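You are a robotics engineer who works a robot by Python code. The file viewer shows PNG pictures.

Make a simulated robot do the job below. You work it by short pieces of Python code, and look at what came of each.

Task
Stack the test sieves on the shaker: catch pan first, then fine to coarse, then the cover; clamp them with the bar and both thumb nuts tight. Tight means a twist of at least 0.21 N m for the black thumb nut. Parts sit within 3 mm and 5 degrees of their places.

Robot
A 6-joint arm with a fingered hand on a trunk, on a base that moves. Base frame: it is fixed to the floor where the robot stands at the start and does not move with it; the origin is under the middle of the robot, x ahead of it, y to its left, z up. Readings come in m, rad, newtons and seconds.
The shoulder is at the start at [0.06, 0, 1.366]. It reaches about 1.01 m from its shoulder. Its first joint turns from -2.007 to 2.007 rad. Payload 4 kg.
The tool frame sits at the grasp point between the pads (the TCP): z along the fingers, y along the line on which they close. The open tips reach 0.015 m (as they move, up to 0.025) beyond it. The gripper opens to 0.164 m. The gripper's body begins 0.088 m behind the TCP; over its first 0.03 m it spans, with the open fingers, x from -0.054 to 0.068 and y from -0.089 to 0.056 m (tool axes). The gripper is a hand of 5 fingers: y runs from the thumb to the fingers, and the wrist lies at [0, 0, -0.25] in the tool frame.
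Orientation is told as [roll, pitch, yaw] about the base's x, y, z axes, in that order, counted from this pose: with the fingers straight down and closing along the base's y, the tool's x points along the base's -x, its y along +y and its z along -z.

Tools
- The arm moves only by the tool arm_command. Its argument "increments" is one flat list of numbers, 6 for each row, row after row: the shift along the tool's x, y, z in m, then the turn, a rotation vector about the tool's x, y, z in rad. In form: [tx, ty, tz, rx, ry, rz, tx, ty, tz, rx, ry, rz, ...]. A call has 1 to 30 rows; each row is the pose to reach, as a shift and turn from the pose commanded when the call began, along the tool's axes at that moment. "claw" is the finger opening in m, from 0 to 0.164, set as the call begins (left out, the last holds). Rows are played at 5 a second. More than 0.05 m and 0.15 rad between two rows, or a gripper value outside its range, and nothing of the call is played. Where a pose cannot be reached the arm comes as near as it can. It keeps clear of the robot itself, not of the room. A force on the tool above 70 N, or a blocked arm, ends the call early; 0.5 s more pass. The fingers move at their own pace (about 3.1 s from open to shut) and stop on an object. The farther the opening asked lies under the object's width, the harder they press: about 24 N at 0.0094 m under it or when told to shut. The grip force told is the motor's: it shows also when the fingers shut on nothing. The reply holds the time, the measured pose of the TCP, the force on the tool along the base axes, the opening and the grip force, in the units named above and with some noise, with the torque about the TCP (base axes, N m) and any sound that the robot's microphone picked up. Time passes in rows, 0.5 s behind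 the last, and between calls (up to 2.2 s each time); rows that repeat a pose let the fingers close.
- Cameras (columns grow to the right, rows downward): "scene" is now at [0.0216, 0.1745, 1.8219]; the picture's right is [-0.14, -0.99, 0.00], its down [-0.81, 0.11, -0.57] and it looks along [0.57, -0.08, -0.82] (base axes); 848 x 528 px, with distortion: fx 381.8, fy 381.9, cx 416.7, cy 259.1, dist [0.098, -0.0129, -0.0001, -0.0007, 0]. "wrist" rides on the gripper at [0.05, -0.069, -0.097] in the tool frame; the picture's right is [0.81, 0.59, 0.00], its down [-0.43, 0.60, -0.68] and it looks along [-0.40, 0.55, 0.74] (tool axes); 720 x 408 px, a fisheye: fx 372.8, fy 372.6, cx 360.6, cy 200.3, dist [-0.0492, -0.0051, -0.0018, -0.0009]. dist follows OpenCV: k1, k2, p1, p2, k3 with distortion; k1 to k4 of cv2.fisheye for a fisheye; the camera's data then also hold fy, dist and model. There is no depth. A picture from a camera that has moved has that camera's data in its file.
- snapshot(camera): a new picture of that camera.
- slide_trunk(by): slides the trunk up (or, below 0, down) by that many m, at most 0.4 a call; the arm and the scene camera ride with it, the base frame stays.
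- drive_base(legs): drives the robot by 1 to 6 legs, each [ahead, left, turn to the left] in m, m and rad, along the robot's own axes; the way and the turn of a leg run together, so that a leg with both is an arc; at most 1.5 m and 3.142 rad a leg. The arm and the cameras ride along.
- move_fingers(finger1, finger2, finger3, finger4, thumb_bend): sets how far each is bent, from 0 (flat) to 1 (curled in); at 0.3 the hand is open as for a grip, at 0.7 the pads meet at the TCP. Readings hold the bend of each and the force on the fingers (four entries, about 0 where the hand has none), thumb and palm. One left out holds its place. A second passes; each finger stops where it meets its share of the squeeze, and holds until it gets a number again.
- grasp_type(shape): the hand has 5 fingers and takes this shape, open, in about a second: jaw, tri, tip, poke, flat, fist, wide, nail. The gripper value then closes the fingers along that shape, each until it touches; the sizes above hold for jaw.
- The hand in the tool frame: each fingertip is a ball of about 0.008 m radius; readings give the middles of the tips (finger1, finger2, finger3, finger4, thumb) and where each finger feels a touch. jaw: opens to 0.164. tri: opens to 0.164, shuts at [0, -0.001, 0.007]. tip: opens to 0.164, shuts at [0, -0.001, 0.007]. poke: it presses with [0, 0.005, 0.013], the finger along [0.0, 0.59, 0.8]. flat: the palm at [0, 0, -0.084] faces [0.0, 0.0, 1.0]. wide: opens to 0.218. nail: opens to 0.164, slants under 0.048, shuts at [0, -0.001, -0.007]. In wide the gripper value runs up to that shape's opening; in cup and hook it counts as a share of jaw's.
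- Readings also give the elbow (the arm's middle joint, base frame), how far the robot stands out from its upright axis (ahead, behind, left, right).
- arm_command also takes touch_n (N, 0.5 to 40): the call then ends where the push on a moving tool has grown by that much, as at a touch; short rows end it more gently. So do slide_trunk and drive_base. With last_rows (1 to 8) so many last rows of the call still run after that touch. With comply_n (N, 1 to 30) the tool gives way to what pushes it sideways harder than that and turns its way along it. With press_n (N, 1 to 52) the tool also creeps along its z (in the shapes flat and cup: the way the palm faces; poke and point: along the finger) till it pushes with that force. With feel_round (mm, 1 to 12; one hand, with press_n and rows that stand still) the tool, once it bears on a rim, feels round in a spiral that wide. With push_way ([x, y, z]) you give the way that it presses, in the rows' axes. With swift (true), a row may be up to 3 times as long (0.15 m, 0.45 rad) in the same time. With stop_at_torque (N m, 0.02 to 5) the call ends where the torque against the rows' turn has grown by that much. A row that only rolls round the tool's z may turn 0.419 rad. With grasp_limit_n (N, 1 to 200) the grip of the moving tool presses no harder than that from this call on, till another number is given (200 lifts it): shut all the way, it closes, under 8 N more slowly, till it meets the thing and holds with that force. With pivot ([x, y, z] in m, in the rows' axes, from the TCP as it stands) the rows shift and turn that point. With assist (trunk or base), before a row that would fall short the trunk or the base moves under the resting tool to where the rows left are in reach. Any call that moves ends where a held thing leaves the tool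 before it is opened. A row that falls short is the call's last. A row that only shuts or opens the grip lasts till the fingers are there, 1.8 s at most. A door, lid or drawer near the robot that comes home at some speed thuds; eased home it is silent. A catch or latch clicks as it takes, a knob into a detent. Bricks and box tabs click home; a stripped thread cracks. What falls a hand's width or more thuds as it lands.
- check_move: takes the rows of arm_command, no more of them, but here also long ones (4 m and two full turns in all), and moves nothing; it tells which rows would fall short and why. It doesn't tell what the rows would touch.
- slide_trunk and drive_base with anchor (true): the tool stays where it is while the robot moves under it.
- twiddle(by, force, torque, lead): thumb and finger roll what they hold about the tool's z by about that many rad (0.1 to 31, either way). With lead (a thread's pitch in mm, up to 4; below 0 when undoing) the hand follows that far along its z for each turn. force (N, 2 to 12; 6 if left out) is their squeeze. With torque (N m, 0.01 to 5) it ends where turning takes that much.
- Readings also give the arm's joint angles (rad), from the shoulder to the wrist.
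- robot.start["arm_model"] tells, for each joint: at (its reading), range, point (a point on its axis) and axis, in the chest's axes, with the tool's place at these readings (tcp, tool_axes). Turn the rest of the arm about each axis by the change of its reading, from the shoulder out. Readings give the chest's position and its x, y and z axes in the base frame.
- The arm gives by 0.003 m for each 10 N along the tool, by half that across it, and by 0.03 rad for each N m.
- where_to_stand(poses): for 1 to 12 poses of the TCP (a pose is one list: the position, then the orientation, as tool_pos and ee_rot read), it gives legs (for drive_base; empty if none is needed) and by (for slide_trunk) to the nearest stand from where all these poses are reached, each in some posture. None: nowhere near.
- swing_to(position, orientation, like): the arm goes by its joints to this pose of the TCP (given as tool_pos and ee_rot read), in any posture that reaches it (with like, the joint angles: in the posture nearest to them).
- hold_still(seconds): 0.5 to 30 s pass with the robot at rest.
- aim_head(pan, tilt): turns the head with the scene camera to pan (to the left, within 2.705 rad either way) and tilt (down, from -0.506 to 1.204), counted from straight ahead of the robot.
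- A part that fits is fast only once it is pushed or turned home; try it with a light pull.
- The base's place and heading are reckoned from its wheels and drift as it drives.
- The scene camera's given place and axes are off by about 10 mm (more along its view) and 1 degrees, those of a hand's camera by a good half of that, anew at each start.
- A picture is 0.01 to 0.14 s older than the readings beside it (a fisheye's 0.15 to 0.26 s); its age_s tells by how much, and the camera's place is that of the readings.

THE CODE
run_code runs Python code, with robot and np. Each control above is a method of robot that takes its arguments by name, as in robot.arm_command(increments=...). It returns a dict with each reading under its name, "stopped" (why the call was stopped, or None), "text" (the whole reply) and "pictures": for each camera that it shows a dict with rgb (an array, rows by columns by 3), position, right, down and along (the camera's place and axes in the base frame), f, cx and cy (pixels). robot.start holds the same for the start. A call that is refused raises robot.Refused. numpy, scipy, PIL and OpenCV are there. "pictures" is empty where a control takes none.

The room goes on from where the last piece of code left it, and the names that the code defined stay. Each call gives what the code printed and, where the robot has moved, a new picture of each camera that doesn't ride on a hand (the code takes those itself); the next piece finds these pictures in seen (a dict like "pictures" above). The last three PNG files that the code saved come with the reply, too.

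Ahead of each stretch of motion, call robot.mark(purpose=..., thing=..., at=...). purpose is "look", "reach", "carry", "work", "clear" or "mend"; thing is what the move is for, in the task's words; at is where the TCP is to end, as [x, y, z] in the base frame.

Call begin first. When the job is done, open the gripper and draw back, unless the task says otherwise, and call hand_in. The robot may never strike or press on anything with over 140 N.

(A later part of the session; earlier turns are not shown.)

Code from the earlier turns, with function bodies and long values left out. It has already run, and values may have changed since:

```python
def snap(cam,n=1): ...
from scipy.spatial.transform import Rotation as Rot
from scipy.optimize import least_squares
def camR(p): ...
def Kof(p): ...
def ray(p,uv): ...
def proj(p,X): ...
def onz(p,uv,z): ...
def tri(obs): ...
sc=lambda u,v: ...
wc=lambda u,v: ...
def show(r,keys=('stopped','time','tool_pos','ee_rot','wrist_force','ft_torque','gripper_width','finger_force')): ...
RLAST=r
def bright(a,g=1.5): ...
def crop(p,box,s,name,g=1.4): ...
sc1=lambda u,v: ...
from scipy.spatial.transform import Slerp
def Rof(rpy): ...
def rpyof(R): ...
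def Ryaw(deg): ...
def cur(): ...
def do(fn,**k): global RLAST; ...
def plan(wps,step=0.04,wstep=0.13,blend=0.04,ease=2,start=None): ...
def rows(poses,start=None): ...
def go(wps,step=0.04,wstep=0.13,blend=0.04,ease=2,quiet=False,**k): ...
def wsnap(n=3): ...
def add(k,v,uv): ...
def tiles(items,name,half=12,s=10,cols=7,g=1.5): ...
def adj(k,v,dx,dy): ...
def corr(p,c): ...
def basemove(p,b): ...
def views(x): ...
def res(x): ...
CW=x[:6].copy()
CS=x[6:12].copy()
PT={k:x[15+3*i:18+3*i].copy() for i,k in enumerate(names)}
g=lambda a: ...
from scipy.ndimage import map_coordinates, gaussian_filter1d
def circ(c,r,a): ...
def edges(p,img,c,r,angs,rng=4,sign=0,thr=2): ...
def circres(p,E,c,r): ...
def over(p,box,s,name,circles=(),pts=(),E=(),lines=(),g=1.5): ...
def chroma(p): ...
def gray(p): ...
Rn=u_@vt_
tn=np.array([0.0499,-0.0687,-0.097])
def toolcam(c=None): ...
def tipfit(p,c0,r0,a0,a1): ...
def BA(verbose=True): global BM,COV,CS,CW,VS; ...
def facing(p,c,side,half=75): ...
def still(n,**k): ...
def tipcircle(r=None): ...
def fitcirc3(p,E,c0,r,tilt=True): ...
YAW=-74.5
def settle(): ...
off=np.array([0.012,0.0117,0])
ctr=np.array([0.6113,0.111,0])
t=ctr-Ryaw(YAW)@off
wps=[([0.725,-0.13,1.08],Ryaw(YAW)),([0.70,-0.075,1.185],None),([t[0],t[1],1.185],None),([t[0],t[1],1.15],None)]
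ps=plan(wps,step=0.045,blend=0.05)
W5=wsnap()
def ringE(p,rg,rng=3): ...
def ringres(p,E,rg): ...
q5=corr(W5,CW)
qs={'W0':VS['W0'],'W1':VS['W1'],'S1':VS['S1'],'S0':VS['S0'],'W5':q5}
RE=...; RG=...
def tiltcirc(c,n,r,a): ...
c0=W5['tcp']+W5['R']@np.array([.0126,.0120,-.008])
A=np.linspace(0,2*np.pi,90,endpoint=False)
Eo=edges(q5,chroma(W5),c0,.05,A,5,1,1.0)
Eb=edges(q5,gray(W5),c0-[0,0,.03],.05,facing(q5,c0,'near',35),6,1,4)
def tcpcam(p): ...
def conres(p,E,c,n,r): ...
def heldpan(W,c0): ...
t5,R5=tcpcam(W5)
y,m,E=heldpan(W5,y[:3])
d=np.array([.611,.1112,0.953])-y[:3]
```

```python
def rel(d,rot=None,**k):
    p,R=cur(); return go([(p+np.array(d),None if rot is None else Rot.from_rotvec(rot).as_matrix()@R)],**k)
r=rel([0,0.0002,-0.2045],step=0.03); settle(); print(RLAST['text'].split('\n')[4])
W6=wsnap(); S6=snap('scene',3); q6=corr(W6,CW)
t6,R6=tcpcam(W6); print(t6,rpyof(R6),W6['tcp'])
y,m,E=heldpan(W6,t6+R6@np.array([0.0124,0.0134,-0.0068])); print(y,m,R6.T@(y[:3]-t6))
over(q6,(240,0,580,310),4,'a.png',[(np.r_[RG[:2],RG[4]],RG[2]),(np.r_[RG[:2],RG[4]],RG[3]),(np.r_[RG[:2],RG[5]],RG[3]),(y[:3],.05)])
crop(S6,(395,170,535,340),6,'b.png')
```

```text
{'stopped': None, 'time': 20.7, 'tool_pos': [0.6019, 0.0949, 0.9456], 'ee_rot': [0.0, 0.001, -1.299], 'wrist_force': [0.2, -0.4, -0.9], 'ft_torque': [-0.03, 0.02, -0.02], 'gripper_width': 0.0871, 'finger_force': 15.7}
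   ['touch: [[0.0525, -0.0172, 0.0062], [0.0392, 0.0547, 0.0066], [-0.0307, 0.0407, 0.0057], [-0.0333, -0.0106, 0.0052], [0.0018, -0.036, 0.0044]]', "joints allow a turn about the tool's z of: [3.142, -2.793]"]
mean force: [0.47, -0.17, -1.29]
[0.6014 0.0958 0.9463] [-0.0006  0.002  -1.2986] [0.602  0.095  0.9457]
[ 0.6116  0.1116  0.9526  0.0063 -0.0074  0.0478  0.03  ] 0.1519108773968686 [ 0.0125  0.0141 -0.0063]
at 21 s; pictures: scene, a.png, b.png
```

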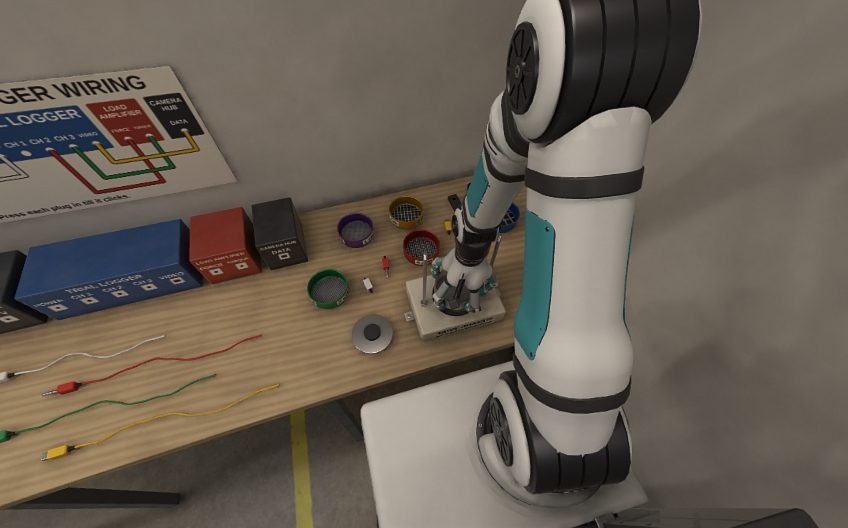

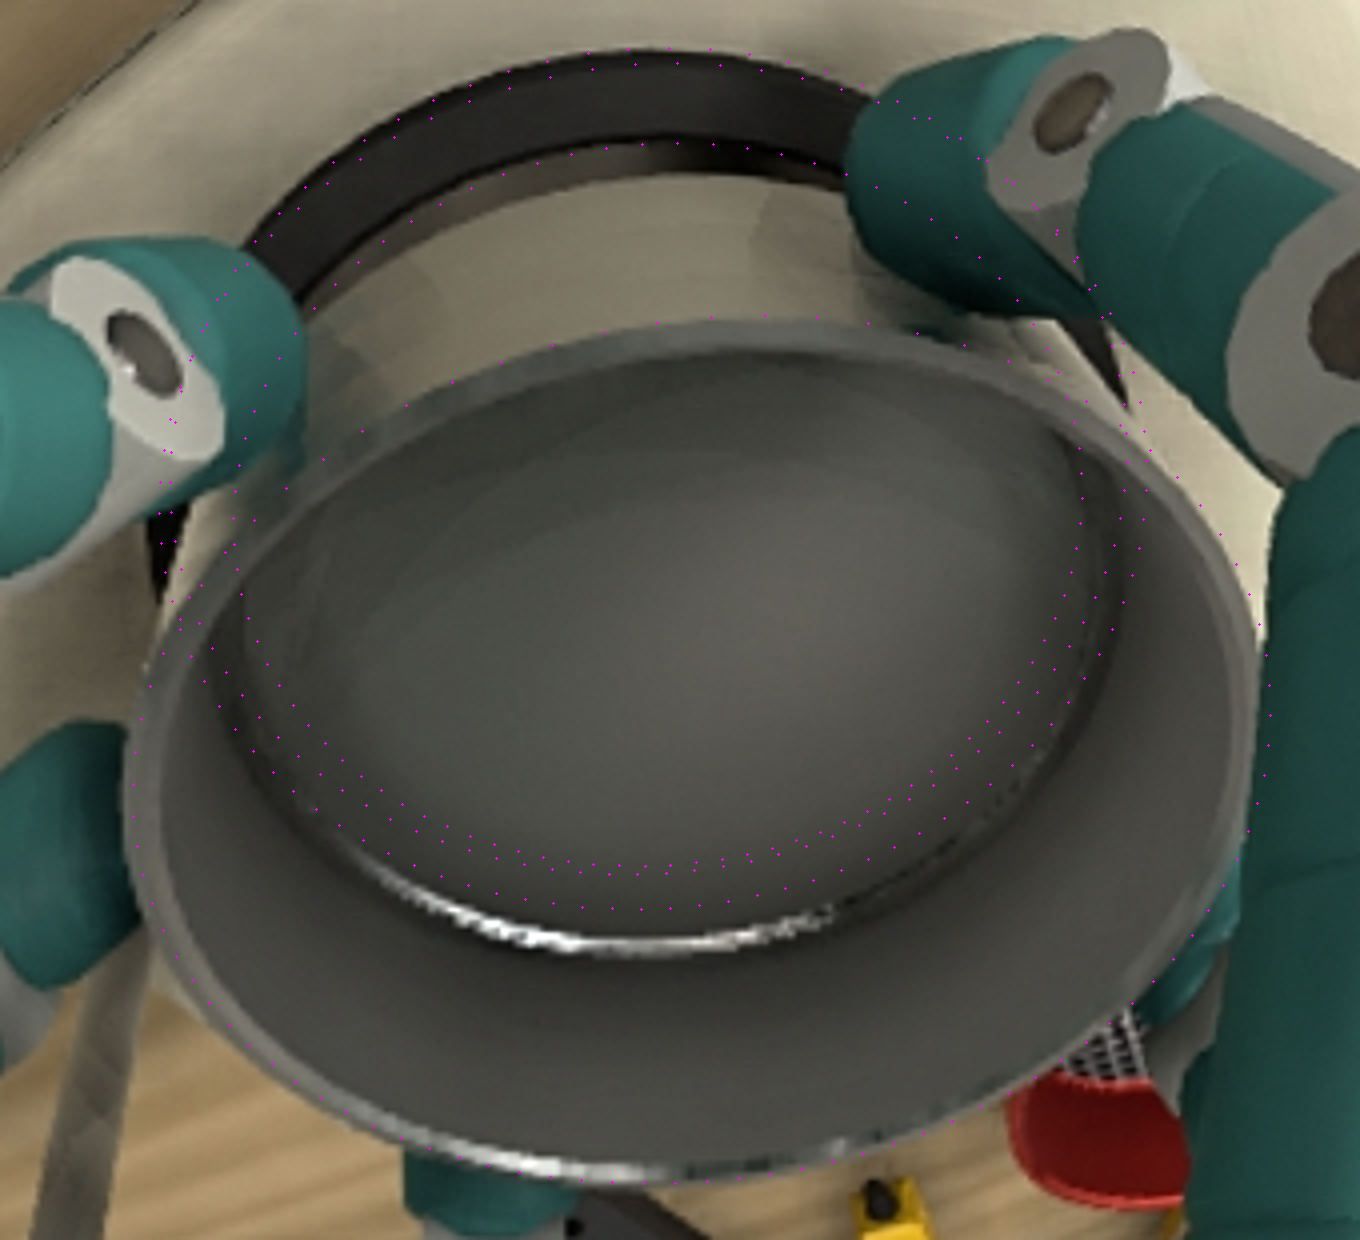

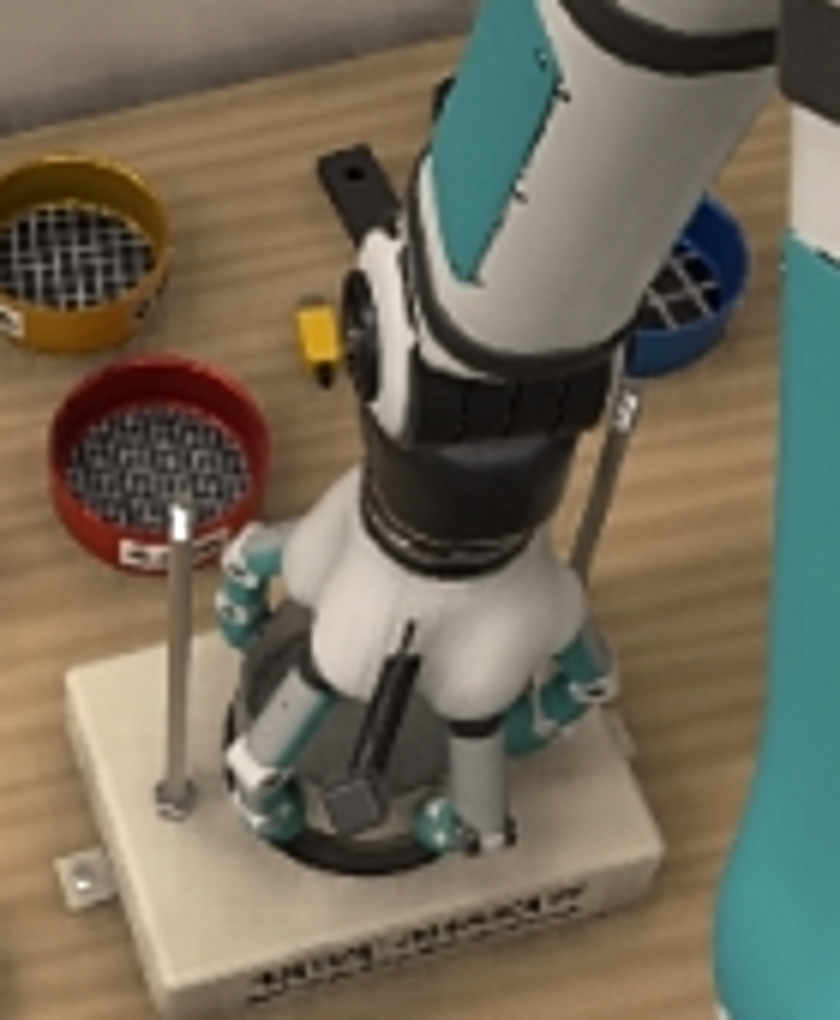

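```python
c=np.r_[RG[:2],0]
E6={'ob':edges(q6,gray(W6),[*RG[:2],RG[5]],RG[3],facing(q6,c,'near',28),4,1,8),'it':edges(q6,gray(W6),[*RG[:2],RG[4]],RG[2],facing(q6,c,'near',22)-0.1,4,-1,5),'ot':np.zeros((0,2)),'ib':np.zeros((0,2))}
for k in('ob','it'):
    z,r_=(RG[5],RG[3]) if k=='ob' else (RG[4],RG[2])
    f=least_squares(lambda u:circres(q6,E6[k],[u[0],u[1],z],r_),RG[:2],loss='cauchy',f_scale=.3,x_scale=.001); print(k,len(E6[k]),f.x,np.median(abs(f.fun)))
f=least_squares(lambda u:ringres(q6,E6,np.r_[u,RG[2:]]),RG[:2],loss='cauchy',f_scale=.5,x_scale=.001); print(f.x)
bot=y[:3]-0.036*np.array([y[3],y[4],1]); d=np.r_[f.x-bot[:2],0]; print(bot,d)
```

```text
ob 31 [0.6109 0.11  ] 0.12797455661045035
it 22 [0.6106 0.11  ] 0.13733188667384738
[0.6108 0.11  ]
[0.6113 0.1119 0.9166] [-0.0005 -0.0018  0.    ]
at 21 s; pictures: none, as the robot has not moved
```

```python
def down(dxy,dz,touch=4,first=0.006,step=0.004,**k):
    p,R=cur(); ps=[(p+np.array([dxy[0]*.6,dxy[1]*.6,-first*.5]),R),(p+np.array([dxy[0],dxy[1],-first]),R)]
    n=int(np.ceil((dz-first)/step))
    ps+=[(p+np.array([dxy[0],dxy[1],-z]),R) for z in np.linspace(first,dz,n+1)[1:]]
    r=do('arm_command',increments=rows(ps),touch_n=touch,**k); show(r); return r
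r=down([-0.0005,-0.0016],0.022,touch=4,step=0.003)
settle(); show(RLAST)
W7=wsnap(); q7=corr(W7,CW); t7,R7=tcpcam(W7); print(t7,rpyof(R7))
y,m,E=heldpan(W7,t7+R7@np.array([0.0125,0.0141,-0.0063])); print(y,m,R7.T@(y[:3]-t7))
over(q7,(240,0,580,310),4,'a.png',[(np.r_[.6108,.11,RG[4]],RG[2]),(np.r_[.6108,.11,RG[5]],RG[3]),(y[:3],.05)])
```

```text
{'stopped': "stopped in row 6: the force on the tool changed by as much as was asked; the commanded pose now lies on the row's line, as far along as the tool got", 'time': 22.9, 'tool_pos': [0.6024, 0.0939, 0.9352], 'ee_rot': [-0.002, 0.001, -1.296], 'wrist_force': [-2.0, 0.9, -1.4], 'ft_torque': [0.02, 0.04, 0.04], 'gripper_width': 0.0871, 'finger_force': 16.3}
   ['touch: [[0.0525, -0.016, 0.0063], [0.0392, 0.0552, 0.0068], [-0.0305, 0.0409, 0.0056], [-0.0331, -0.0103, 0.0053], [0.0013, -0.0356, 0.0052]]', "joints allow a turn about the tool's z of: [3.142, -2.793]", "stopped in row 6: the force on the tool changed by as much as was asked; the commanded pose now lies on the row's line, as far along as the tool got"]
{'stopped': None, 'time': 23.4, 'tool_pos': [0.6025, 0.0939, 0.9352], 'ee_rot': [-0.002, 0.001, -1.296], 'wrist_force': [-1.6, -0.4, -1.3], 'ft_torque': [0.02, 0.06, 0.01], 'gripper_width': 0.0872, 'finger_force': 15.4}
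   ['mean force: [-1.56, 0.52, -1.03]', 'touch: [[0.0527, -0.0174, 0.0054], [0.0396, 0.0553, 0.0067], [-0.0304, 0.039, 0.0058], [-0.0331, -0.01, 0.0054], [0.0018, -0.0362, 0.0054]]']
[0.6013 0.0951 0.9359] [-0.0031  0.0045 -1.2967]
[ 0.6112  0.1111  0.9425  0.0083 -0.0133  0.0477  0.033 ] 0.1623771592535149 [ 0.0127  0.0138 -0.0066]
at 23 s; pictures: scene, a.png
```

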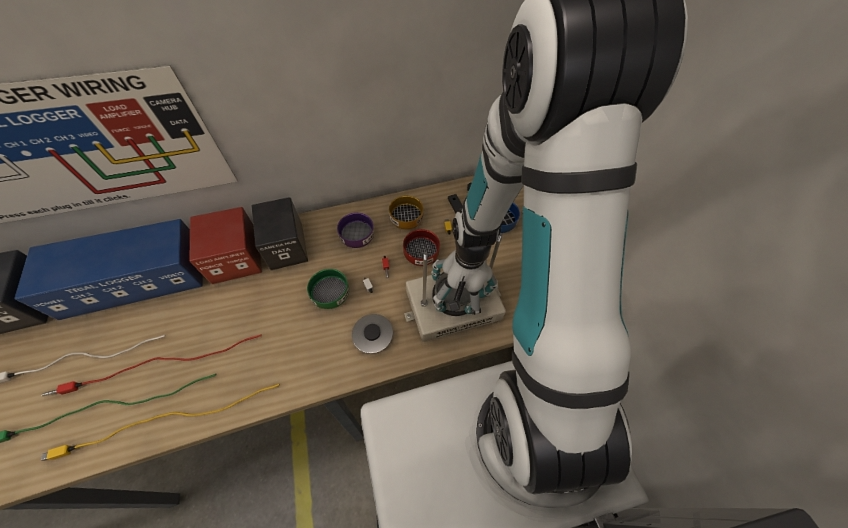

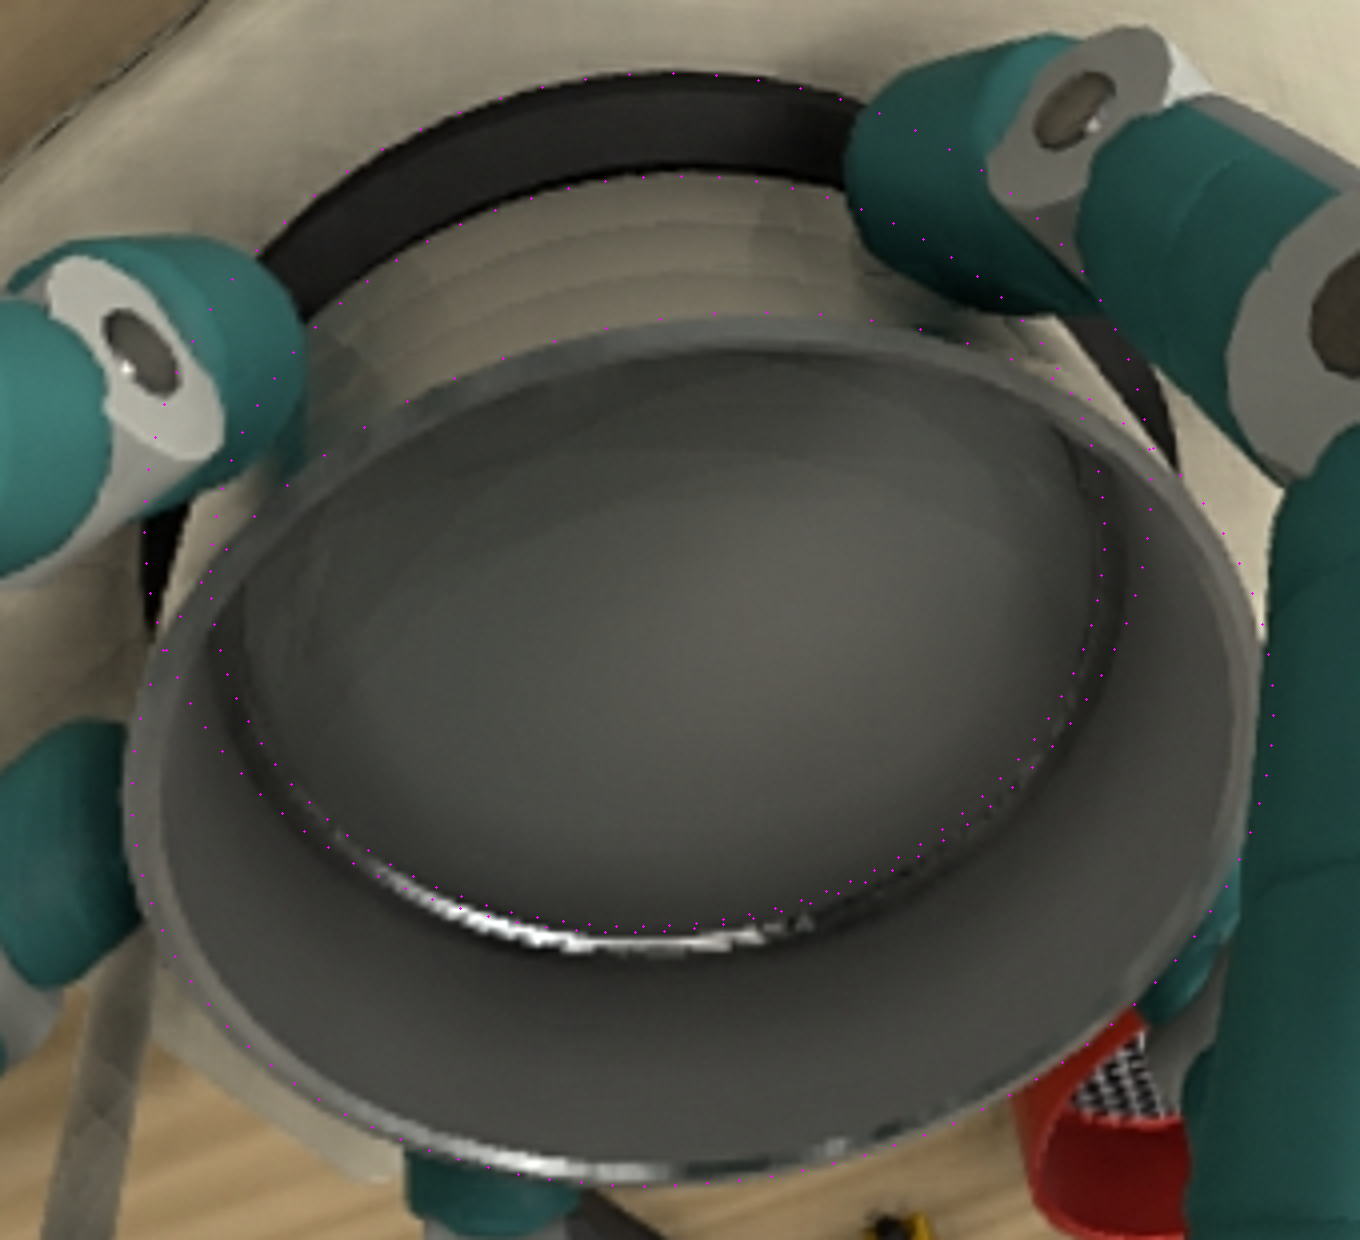

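```python
robot.mark(purpose='work',thing='catch pan',at=[0.602,0.094,0.929])
p,R=cur(); ps=[(p+np.array([-.0006,-.0002,0]),R)]*7
r=do('arm_command',increments=rows(ps),press_n=6,comply_n=1.5); show(r)
W7=wsnap(); q7=corr(W7,CW); t7,R7=tcpcam(W7); print(t7,rpyof(R7))
y,m,E=heldpan(W7,t7+R7@np.array([0.0125,0.0141,-0.0063])); print(y,m,R7.T@(y[:3]-t7))
over(q7,(240,0,580,310),4,'a.png',[(np.r_[.6108,.11,RG[4]],RG[2]),(np.r_[.6108,.11,RG[5]],RG[3]),(y[:3],.05)])
```

```text
{'stopped': None, 'time': 25.1, 'tool_pos': [0.6018, 0.0945, 0.9309], 'ee_rot': [0.003, 0.006, -1.297], 'wrist_force': [-0.1, -1.0, 5.8], 'ft_torque': [0.15, 0.01, 0.05], 'gripper_width': 0.0876, 'finger_force': 16.3}
   ['mean force: [-0.33, 0.87, 1.55]', 'touch: [[0.052, -0.0179, 0.0065], [0.0388, 0.0543, 0.0068], [-0.0314, 0.0384, 0.0063], [-0.0321, -0.0108, 0.0047], [0.0022, -0.0373, 0.005]]', "joints allow a turn about the tool's z of: [3.142, -2.793]"]
[0.6004 0.0946 0.929 ] [ 0.0013  0.0069 -1.2977]
[ 0.6099  0.1096  0.9346 -0.0059 -0.0017  0.0473  0.03  ] 0.20584101160324095 [ 0.0119  0.0132 -0.0054]
at 25 s; pictures: scene, a.png
```

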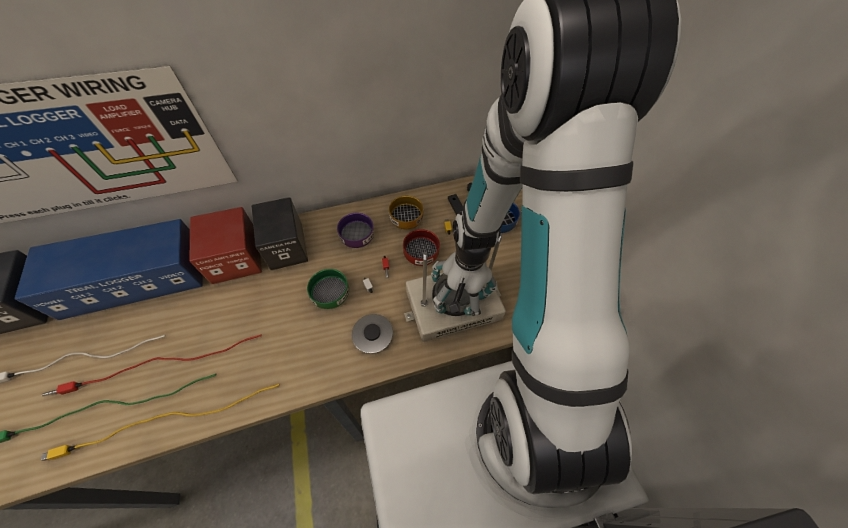

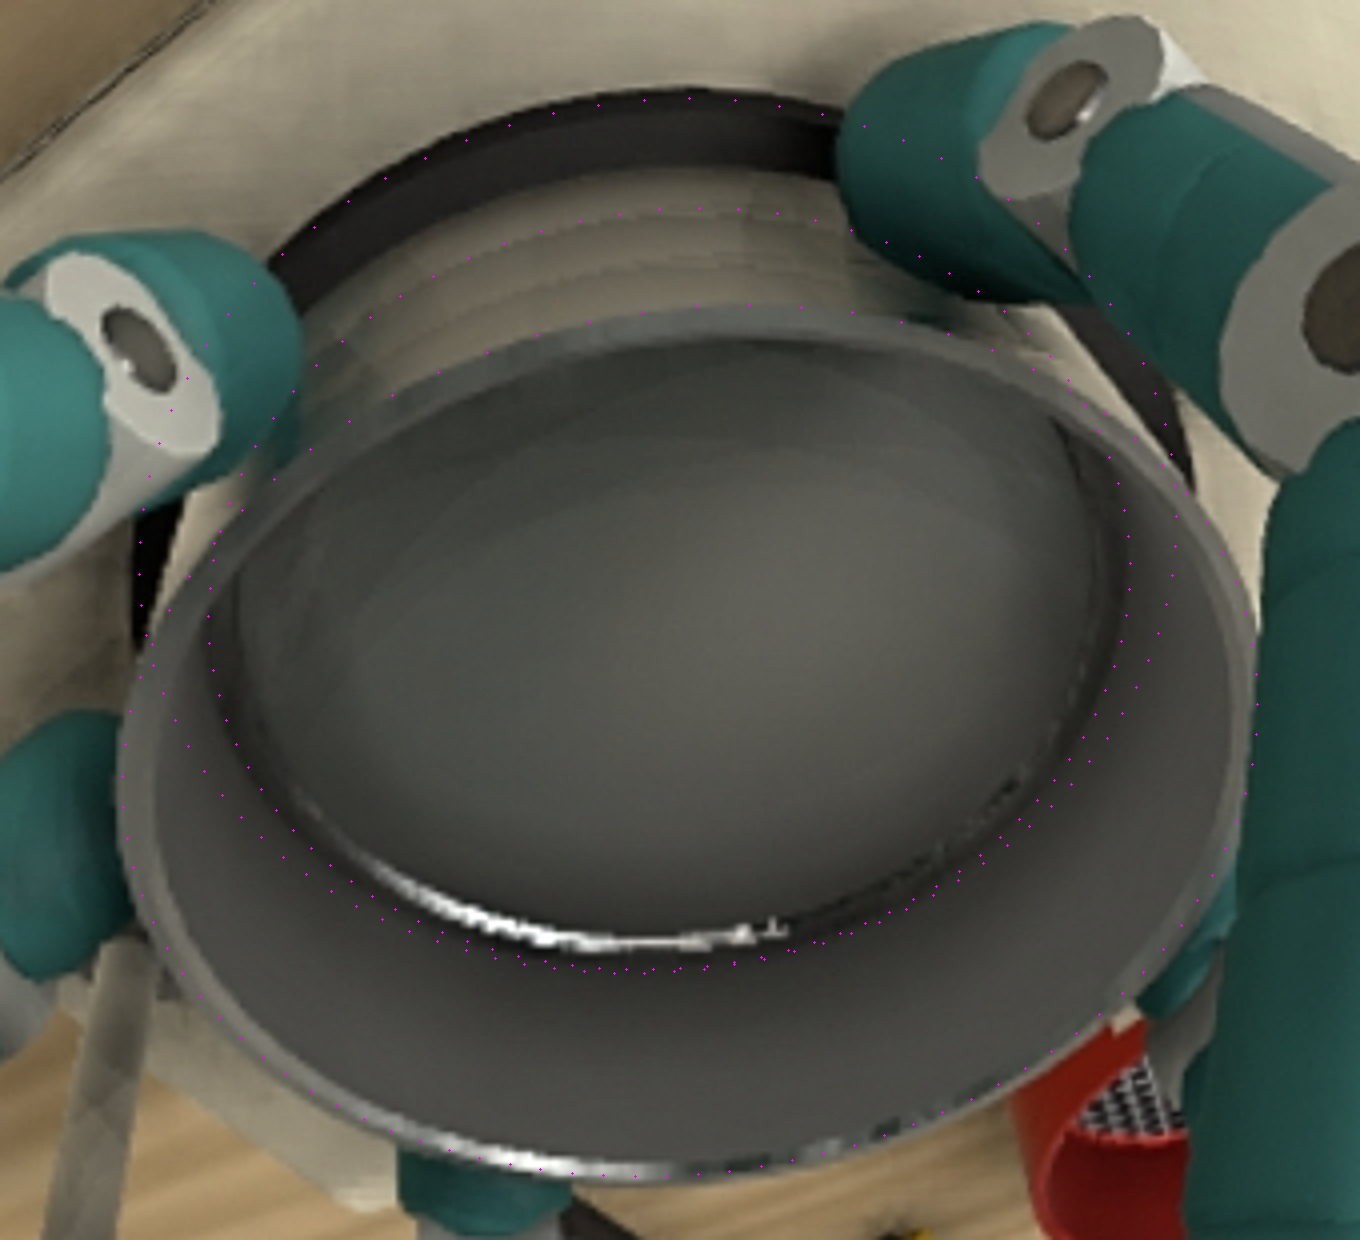

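```python
U=np.array([np.cos(np.radians(15.5)),np.sin(np.radians(15.5)),0]); Vv=np.array([-U[1],U[0],0])
uvz=lambda X:np.array([X@U,X@Vv,X[2]])
b1=onz(VS['S1'],sc1(62,480),0.848); b2=tri([(VS['S1'],(291,198)),(VS['W1'],wc(815,757))]); print(uvz(b1),uvz(b2[0]),b2[1])
for k in('pur','grn','red','yel','blue','knob','nutBh','barh1','barh2','tblback','rodtopL','rodtopR'): print(k,uvz(PT[k]))
print('wall corner',tri([(VS['W3b'],wc(930,812)),(VS['W2'],wc(455,650))]))
# wall corner line: bearing from two views
def bearing(p,uv): d=ray(p,uv); return np.array(p['position'])[:2],d[:2]/np.linalg.norm(d[:2])
ls=[bearing(VS['W3b'],wc(925,780)),bearing(VS['W2'],wc(462,620)),bearing(VS['S1'],(560,45))]
Aa=sum(np.eye(2)-np.outer(d,d) for o,d in ls); bb=sum((np.eye(2)-np.outer(d,d))@o for o,d in ls); wc_=np.linalg.solve(Aa,bb); print('corner',uvz(np.r_[wc_,0]))
PT['nutA']=onz(VS['S1'],sc1(884,105),0.8665); print(PT['nutA'],uvz(PT['nutA']))
```

```text
[0.8583 0.2856 0.848 ] [0.9393 0.2737 1.0072] [array([0.2, 1.5]), array([-1.2,  1.4])]
pur [0.908  0.1372 0.8844]
grn [0.7436 0.2419 0.8844]
red [ 0.7993 -0.0246  0.8844]
yel [ 0.9318 -0.0176  0.8844]
blue [ 0.8392 -0.2775  0.8844]
knob [0.5979 0.1603 0.8646]
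nutBh [ 0.7807 -0.395   0.8665]
barh1 [ 0.9497 -0.1732  0.8571]
barh2 [ 0.792  -0.1818  0.8577]
tblback [ 1.0304 -0.4348  0.8492]
rodtopL [0.6181 0.0242 1.1169]
rodtopR [ 0.618  -0.1322  1.1182]
wall corner (array([ 1.0491, -0.1552,  0.9538]), [array([-2.8, -0.7]), array([2. , 1.9])])
corner [ 1.056  -0.4572  0.    ]
[1.0027 0.0299 0.8665] [ 0.9742 -0.2391  0.8665]
at 25 s; pictures: none, as the robot has not moved
```

```python
def leave_and_reach(name,thing,claw=0.14,zpre=0.93,ztop=1.17,prev=None):
    p,R=cur()
    robot.mark(purpose='clear',thing=prev,at=[p[0],p[1],ztop])
    r=still(2,claw=claw); show(r)
    if r['finger_force']>2: return
    p,R=cur(); c=PT[name]; d=np.r_[c[:2]-p[:2],0]; d/=np.linalg.norm(d)
    wps=[([p[0],p[1],ztop+.01],Ryaw(YAW)),(np.r_[p[:2],ztop+.01]+d*0.15,None),([c[0],c[1],zpre+0.06],None),([c[0],c[1],zpre],None)]
    ps=plan(wps,step=0.045,blend=0.04)
    for q,_ in ps:
        dm=min(np.linalg.norm((q-PT[k])[:2]) for k in('rodtopL','rodtopR'))
        if q[2]<1.145 and dm<0.12 and np.linalg.norm((q-p)[:2])>0.002: print('near rod',q,dm); return
    print(robot.check_move(increments=rows(ps))['text'].split('\n')[0])
    robot.mark(purpose='reach',thing=thing,at=[c[0],c[1],0.879])
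    r=go(wps,step=0.045,blend=0.04); settle()
leave_and_reach('pur','1 mm sieve',prev='catch pan')
W8=wsnap(); S8=snap('scene',4); crop(W8,(0,0,720,408),2,'a.png')
over(corr(S8,CS),(395,240,515,350),8,'b.png',[([.6099,.1096,.9346],.05)])
```

```text
{'stopped': None, 'time': 27.9, 'tool_pos': [0.6016, 0.0944, 0.9312], 'ee_rot': [0.002, 0.006, -1.297], 'wrist_force': [0.3, 0.5, -0.5], 'ft_torque': [0.01, 0.02, -0.03], 'gripper_width': 0.1458, 'finger_force': 0.2}
   ['mean force: [0.12, -0.07, -0.14]', "joints allow a turn about the tool's z of: [3.142, -2.793]"]
every row is in reach
{'stopped': None, 'time': 32.7, 'tool_pos': [0.838, 0.3755, 0.9253], 'ee_rot': [0.0, -0.006, -1.298], 'wrist_force': [0.3, 0.0, -0.4], 'ft_torque': [-0.01, -0.03, -0.02], 'gripper_width': 0.1411, 'finger_force': 0.1}
   ["joints allow a turn about the tool's z of: [2.618, -3.142]"]
at 33 s; pictures: scene, a.png, b.png
```

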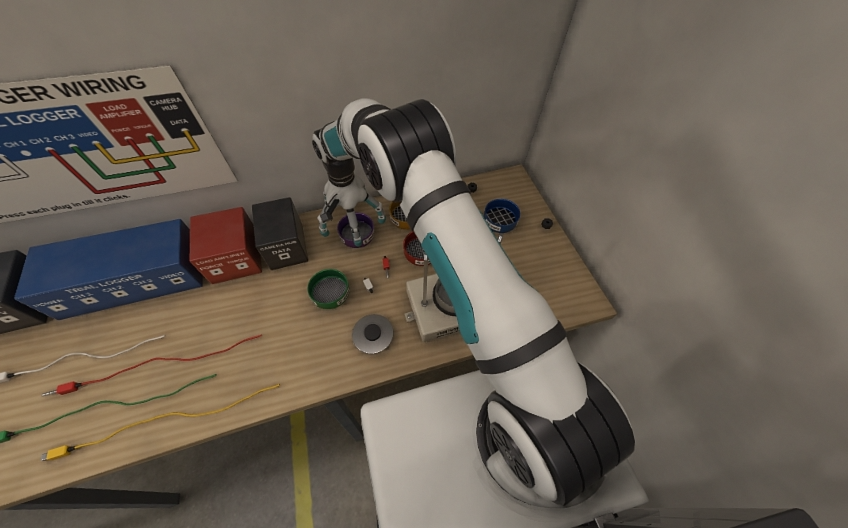

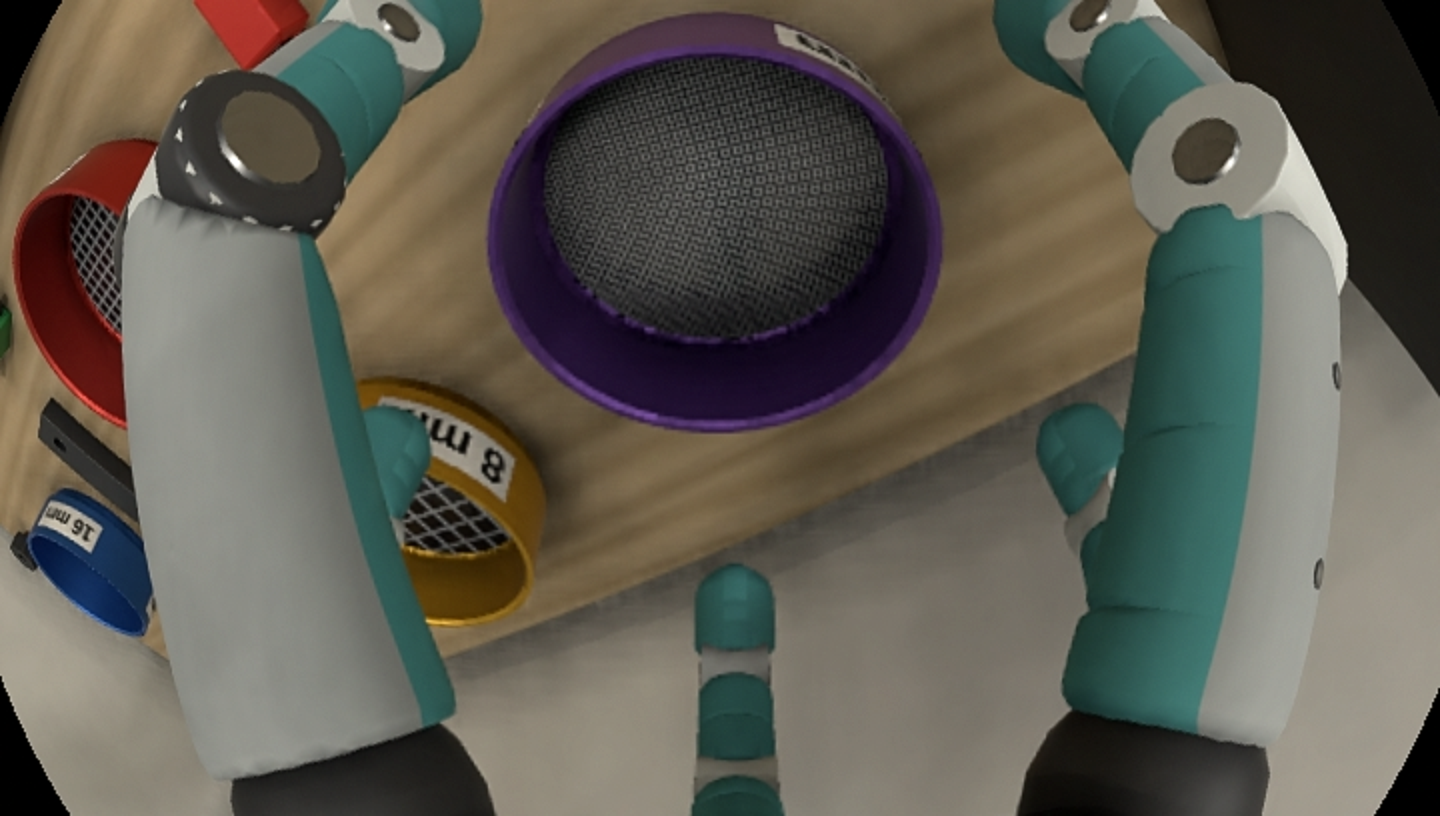

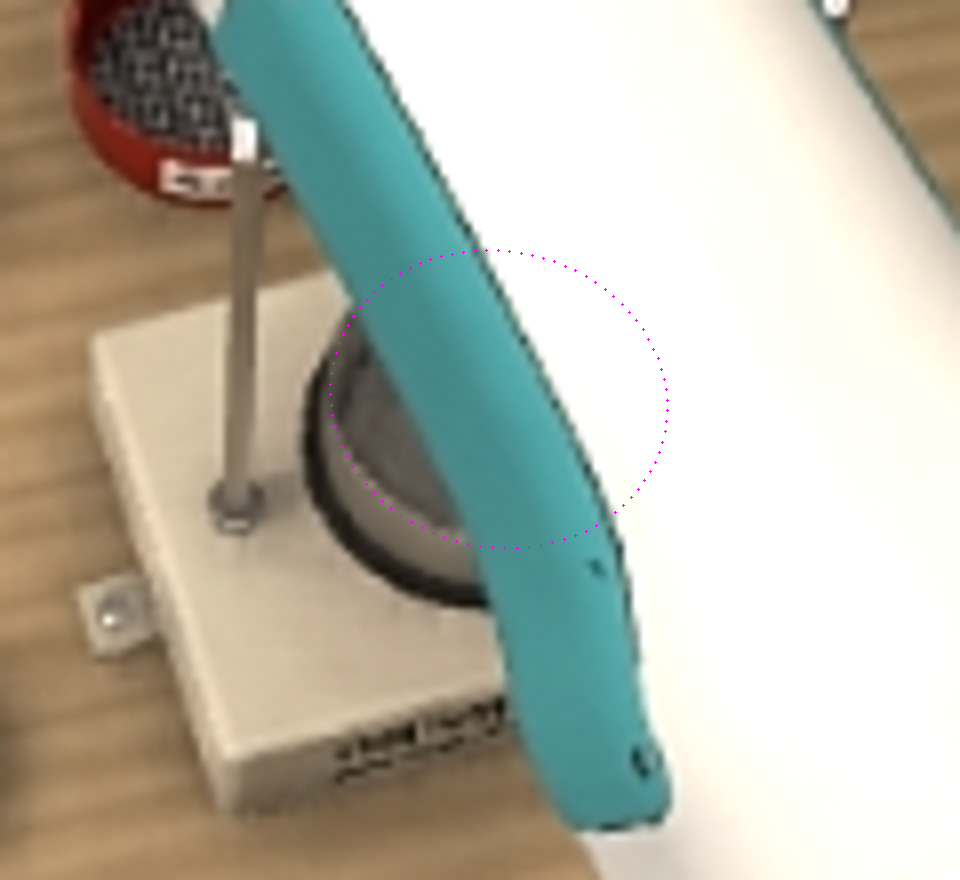

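```python
def colimg(p,c):
    """likeness to the colour of the sieve's wall (sampled on its far inner wall), 0..100"""
    a=p['rgb'].astype(float); ch=a/(a.sum(2,keepdims=True)+12)
    uv=proj(p,circ(np.array(c)-[0,0,.008],.047,facing(p,c,'far',40))); col=np.median(np.array([map_coordinates(ch[...,j],[uv[:,1],uv[:,0]],order=1) for j in range(3)]),1)
    return 100-300*np.linalg.norm(ch-col,axis=2)
def fitsieve(W,c0,its=3,tilt=True,rng0=6,bottom=True):
    q=corr(W,CW); y=np.r_[c0,0,0,.0473,.03]
    for it in range(its):
        rng=rng0 if it==0 else 3; c=y[:3]; C=colimg(q,c); G=gray(W)
        Eo=edges(q,C,c,.05,facing(q,c,'far',105),rng,-1,4)
        Ei=edges(q,C,c,.0473,facing(q,c,'near',50),rng,1,4)
        Eb=edges(q,C,c-.03*np.array([y[3],y[4],1]),.05,facing(q,c,'near',30),rng,-1,4) if bottom else np.zeros((0,2))
        def rs(y):
            n=np.array([y[3],y[4],1]); n/=np.linalg.norm(n)
            return np.r_[conres(q,Ei,y[:3],n,y[5]),conres(q,Eo,y[:3],n,.05),conres(q,Eb,y[:3]-n*y[6],n,.05),(y[6]-.03)*2000,(y[5]-.0473)*2000,y[3:5]*(3 if tilt else 3000)]
        f=least_squares(rs,y,loss='soft_l1' if it==0 else 'cauchy',f_scale=.2,x_scale=[.001]*3+[.01]*2+[.001]*2); y=f.x
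    return y,np.median(abs(f.fun)),np.vstack([Ei,Eo,Eb])
t8,R8=tcpcam(W8); print(t8,W8['tcp'])
y,m,E=fitsieve(W8,PT['pur'],tilt=False,rng0=9); print(y,m,R8.T@(y[:3]-t8))
over(corr(W8,CW),(230,0,490,230),4,'a.png',[(y[:3],.05),(y[:3]-[0,0,.03],.05)],E=E)
```

```text
[0.8369 0.3757 0.9258] [0.838  0.3756 0.9254]
[ 0.8372  0.3715  0.8844 -0.      0.      0.0473  0.03  ] 0.11524115366119692 [-0.004  -0.0008  0.0414]
at 33 s; pictures: a.png
```

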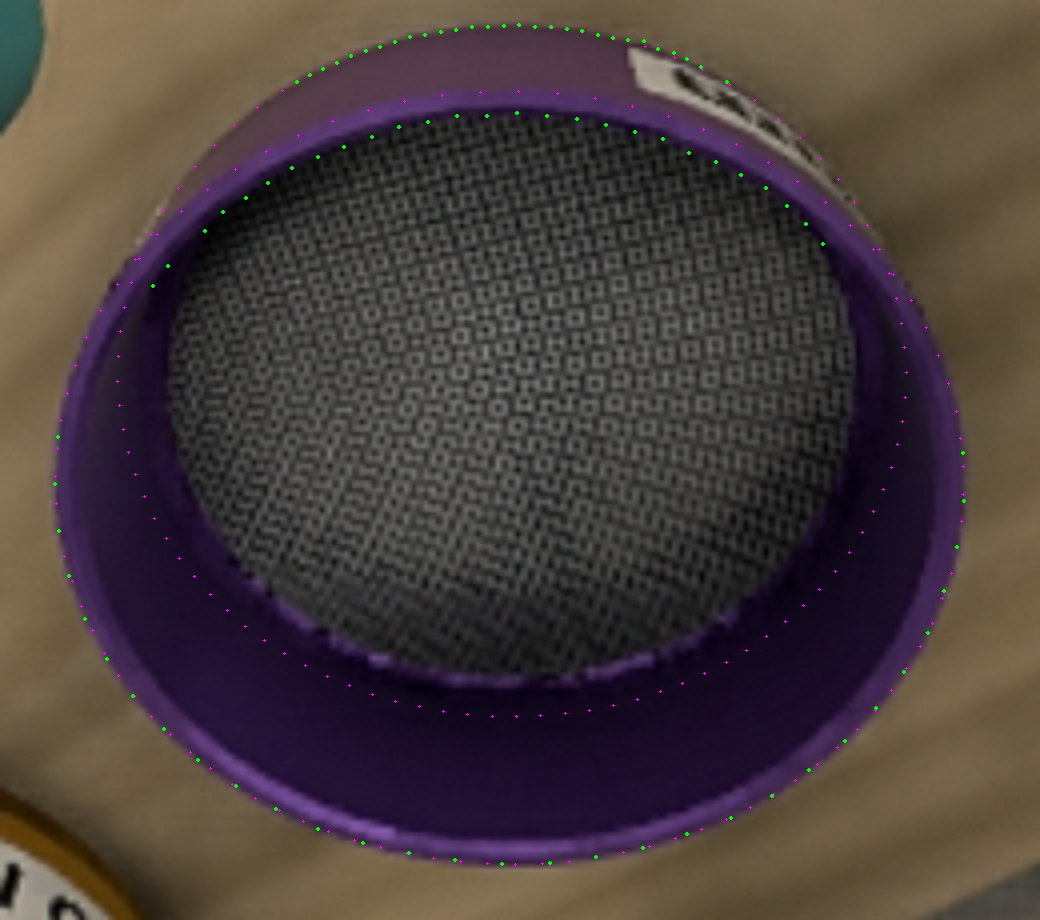

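```python
def grab(y,W,limit=16):
    t,R=tcpcam(W); p,_=cur(); d=np.array([y[0],y[1],y[2]-0.006])-t-R@np.array([.0006,.0006,0])
    r=go([(p+np.array([d[0],d[1],d[2]*.45]),Ryaw(YAW)),(p+d,None)],step=0.02)
    Wg=wsnap(2); tg,Rg=tcpcam(Wg); yy,m,E=fitsieve(Wg,y[:3],tilt=False,rng0=9); o=Rg.T@(yy[:3]-tg); print('before closing',o,m,RLAST['finger forces'])
    if np.hypot(*o[:2])>0.005 or m>0.4 or max(RLAST['finger forces'])>0.6:
        over(corr(Wg,CW),(0,0,720,408),2,'a.png',[(yy[:3],.05)],E=E); return None
    r=still(2,claw=0.08,grasp_limit_n=limit); show(r); print(r['finger forces'],tipcircle())
    Wg=wsnap(); tg,Rg=tcpcam(Wg); tc=tipcircle()[0]; yy,m,E=fitsieve(Wg,tg+Rg@np.array([tc[0]+.0007,tc[1]+.0007,-.006])); o=Rg.T@(yy[:3]-tg); print('held',yy,o,m)
    over(corr(Wg,CW),(0,0,720,408),2,'a.png',[(yy[:3],.05)],E=E)
    return o
off=grab(y,W8)
```

```text
{'stopped': None, 'time': 34.5, 'tool_pos': [0.8378, 0.3699, 0.8778], 'ee_rot': [0.0, -0.006, -1.298], 'wrist_force': [-0.2, -0.4, -0.1], 'ft_torque': [0.02, -0.02, 0.03], 'gripper_width': 0.1411, 'finger_force': 0.0}
   ["joints allow a turn about the tool's z of: [2.793, -3.142]"]
before closing [ 0.0017 -0.0006 -0.0055] 0.10619613967637748 [0.1, 0.0, 0.0, 0.0, 0.0, 0.1]
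{'stopped': None, 'time': 36.4, 'tool_pos': [0.8378, 0.3699, 0.8777], 'ee_rot': [0.0, -0.006, -1.298], 'wrist_force': [0.2, 0.2, -0.3], 'ft_torque': [0.02, 0.01, -0.02], 'gripper_width': 0.0955, 'finger_force': 16.1}
   ['mean force: [0.07, 0.09, -0.03]', 'touch: [[0.0487, -0.0159, 0.0069], [0.0299, 0.0401, 0.0062], [-0.0277, 0.0396, 0.0059], [-0.0472, -0.0163, 0.0063], [-0.0004, -0.052, 0.0058]]', "joints allow a turn about the tool's z of: [2.793, -3.142]"]
[14.4, 14.7, 14.8, 14.1, 13.4, 0.1] (array([ 0.0009, -0.0016,  0.0552]), array([-0.0002, -0.    ,  0.0002, -0.0003,  0.0003]), np.float64(0.005880000000000001))
held [ 0.8378  0.3712  0.8852 -0.0095  0.0042  0.0473  0.03  ] [ 0.001  -0.0013 -0.0065] 0.09528502690184931
at 36 s; pictures: scene, a.png
```

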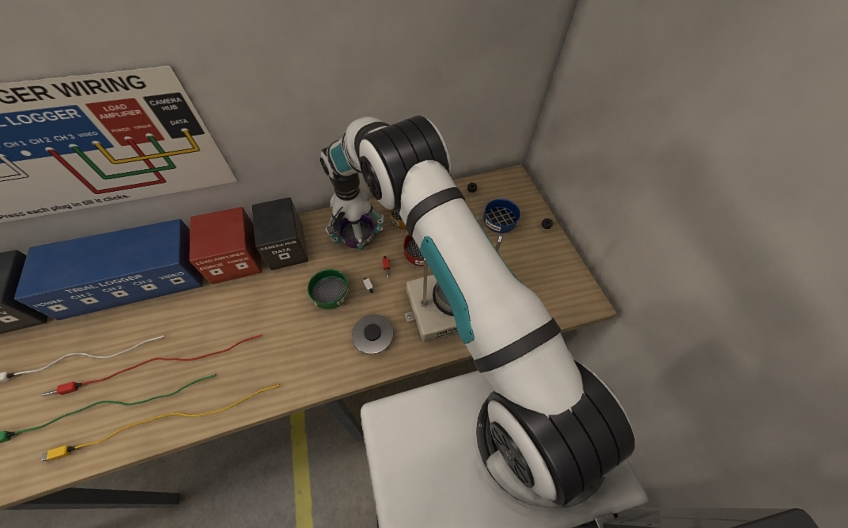

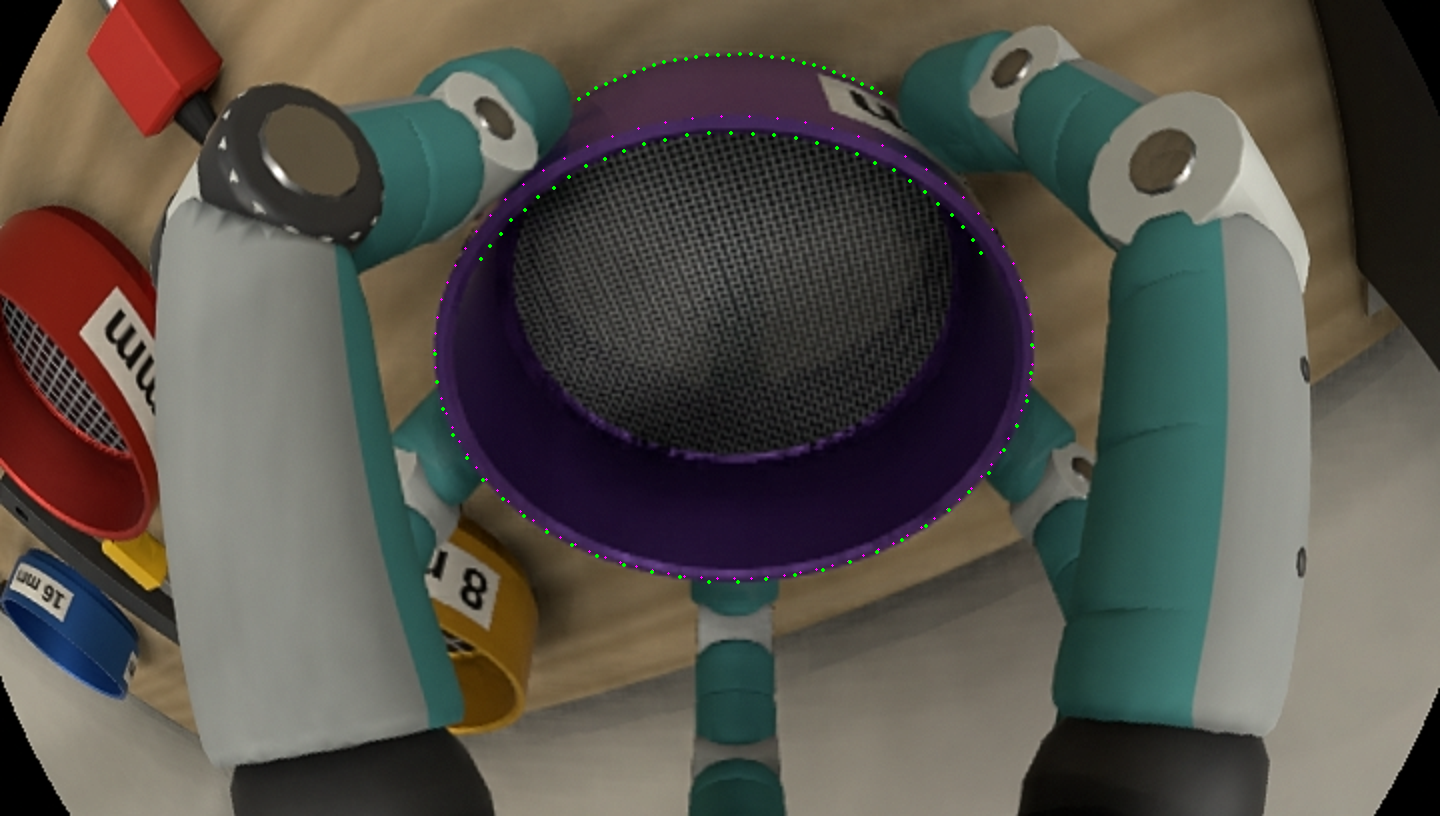

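```python
def plan2(wps,start,wstep=0.13,ease=2):
    """wps: (pos,R,step,blend)"""
    P=[start[0]];Rl=[start[1]];St=[];B=[0]
    for p,R,s,b in wps: P.append(np.array(p,float)); Rl.append(Rl[-1] if R is None else R); St.append(s); B.append(b)
    P=np.array(P); Dn=np.linalg.norm(np.diff(P,axis=0),axis=1)
    L=[max(Dn[i]/St[i],Rot.from_matrix(Rl[i].T@Rl[i+1]).magnitude()/wstep,1e-3) for i in range(len(P)-1)]
    T=np.r_[0,np.cumsum(L)]; sl=Slerp(T,Rot.from_matrix(np.array(Rl)))
    lin=lambda t:np.array([np.interp(t,T,P[:,j]) for j in range(3)])
    def pos(t):
        for i in range(1,len(P)-1):
            b=min(B[i]/max(Dn[i]/L[i],1e-6),L[i-1]/2,L[i]/2)
            if abs(t-T[i])<b:
                s=(t-T[i]+b)/(2*b); return (1-s)**2*lin(T[i]-b)+2*s*(1-s)*P[i]+s*s*lin(T[i]+b)
        return lin(t)
    n=max(int(np.ceil(T[-1])),1)
    while True:
        v=np.array([min(1,(i+1)/(ease+.5),(n-i)/(ease+.5)) if ease else 1 for i in range(n)])
        if T[-1]/v.sum()<=1.0001: break
        n+=1
    ts=np.clip(np.cumsum(v)/v.sum()*T[-1],0,T[-1])
    return [(pos(t),sl(t).as_matrix()) for t in ts]
def here(): return tcpcam(robot.snapshot(camera='wrist')['pictures']['wrist'])
CMD_R=None
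def go2(wps,wstep=0.13,ease=2,hold=0,dry=False,**k):
    global CMD_R
    t,R=here(); st=(t,R if CMD_R is None else CMD_R)
    ps=plan2(wps,st,wstep,ease); ps+=[ps[-1]]*hold
    if dry: return ps,robot.check_move(increments=rows(ps[:30],st))['text']
    assert len(ps)<=30,len(ps)
    r=do('arm_command',increments=rows(ps,st),**k); show(r)
    CMD_R=ps[-1][1] if not r['stopped'] else (ps[-1][1] if np.allclose(ps[-1][1],st[1]) else None)
    return r
STK=np.array([0.6099,0.1096,0.9346])
def carry(off,thing,gap=0.016):
    t,R=here(); Rg=Ryaw(YAW); g=STK+[0,0,0.03+gap]-Rg@off
    d=np.r_[t[:2]-g[:2],0]; dist=np.linalg.norm(d); d/=dist
    w=[(t+[0,0,.07],None,.045,.03),(np.r_[g[:2],1.195]+d*min(dist,0.17 if abs(d@Vv)>.45 else .14),Rg,.047,.045),(np.r_[g[:2],1.195],None,.042,.035),(g,None,.035,0)]
    ps,txt=go2(w,dry=True); print(len(ps),txt.split('\n')[0])
    for q,_ in ps:
        dm=min(np.linalg.norm((q-PT[k])[:2]) for k in('rodtopL','rodtopR'))
        if q[2]<1.165 and dm<0.115 and np.linalg.norm((q-g)[:2])>0.003: print('near rod',q,dm); return
    robot.mark(purpose='carry',thing=thing,at=list(g-[0,0,gap]))
    go2(w); settle(); print(RLAST['text'].split('\n')[4])
carry(off,'1 mm sieve')
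W9=wsnap(); t9,R9=tcpcam(W9); print(t9,rpyof(R9))
y,m,E=fitsieve(W9,t9+R9@off); print(y,m,R9.T@(y[:3]-t9))
over(corr(W9,CW),(200,0,540,310),4,'a.png',[(STK,.05),(STK,.0473)],E=E)
```

```text
20 every row is in reach
{'stopped': None, 'time': 41.0, 'tool_pos': [0.6072, 0.1085, 0.9736], 'ee_rot': [0.001, 0.008, -1.306], 'wrist_force': [-0.3, 0.0, -1.4], 'ft_torque': [0.06, -0.01, 0.01], 'gripper_width': 0.0947, 'finger_force': 15.6}
   ['touch: [[0.0482, -0.0158, 0.0068], [0.0292, 0.0407, 0.0062], [-0.0274, 0.0409, 0.0056], [-0.0471, -0.0144, 0.0063], [-0.0001, -0.0495, 0.0058]]', "joints allow a turn about the tool's z of: [3.142, -2.793]"]
mean force: [0.03, 0.15, -0.63]
[0.6087 0.111  0.9737] [-0.0014  0.0089 -1.3064]
[ 0.6077  0.112   0.9805 -0.0104 -0.0164  0.0468  0.03  ] 0.1050377463107377 [ 0.0013 -0.0007 -0.0068]
at 42 s; pictures: scene, a.png
```

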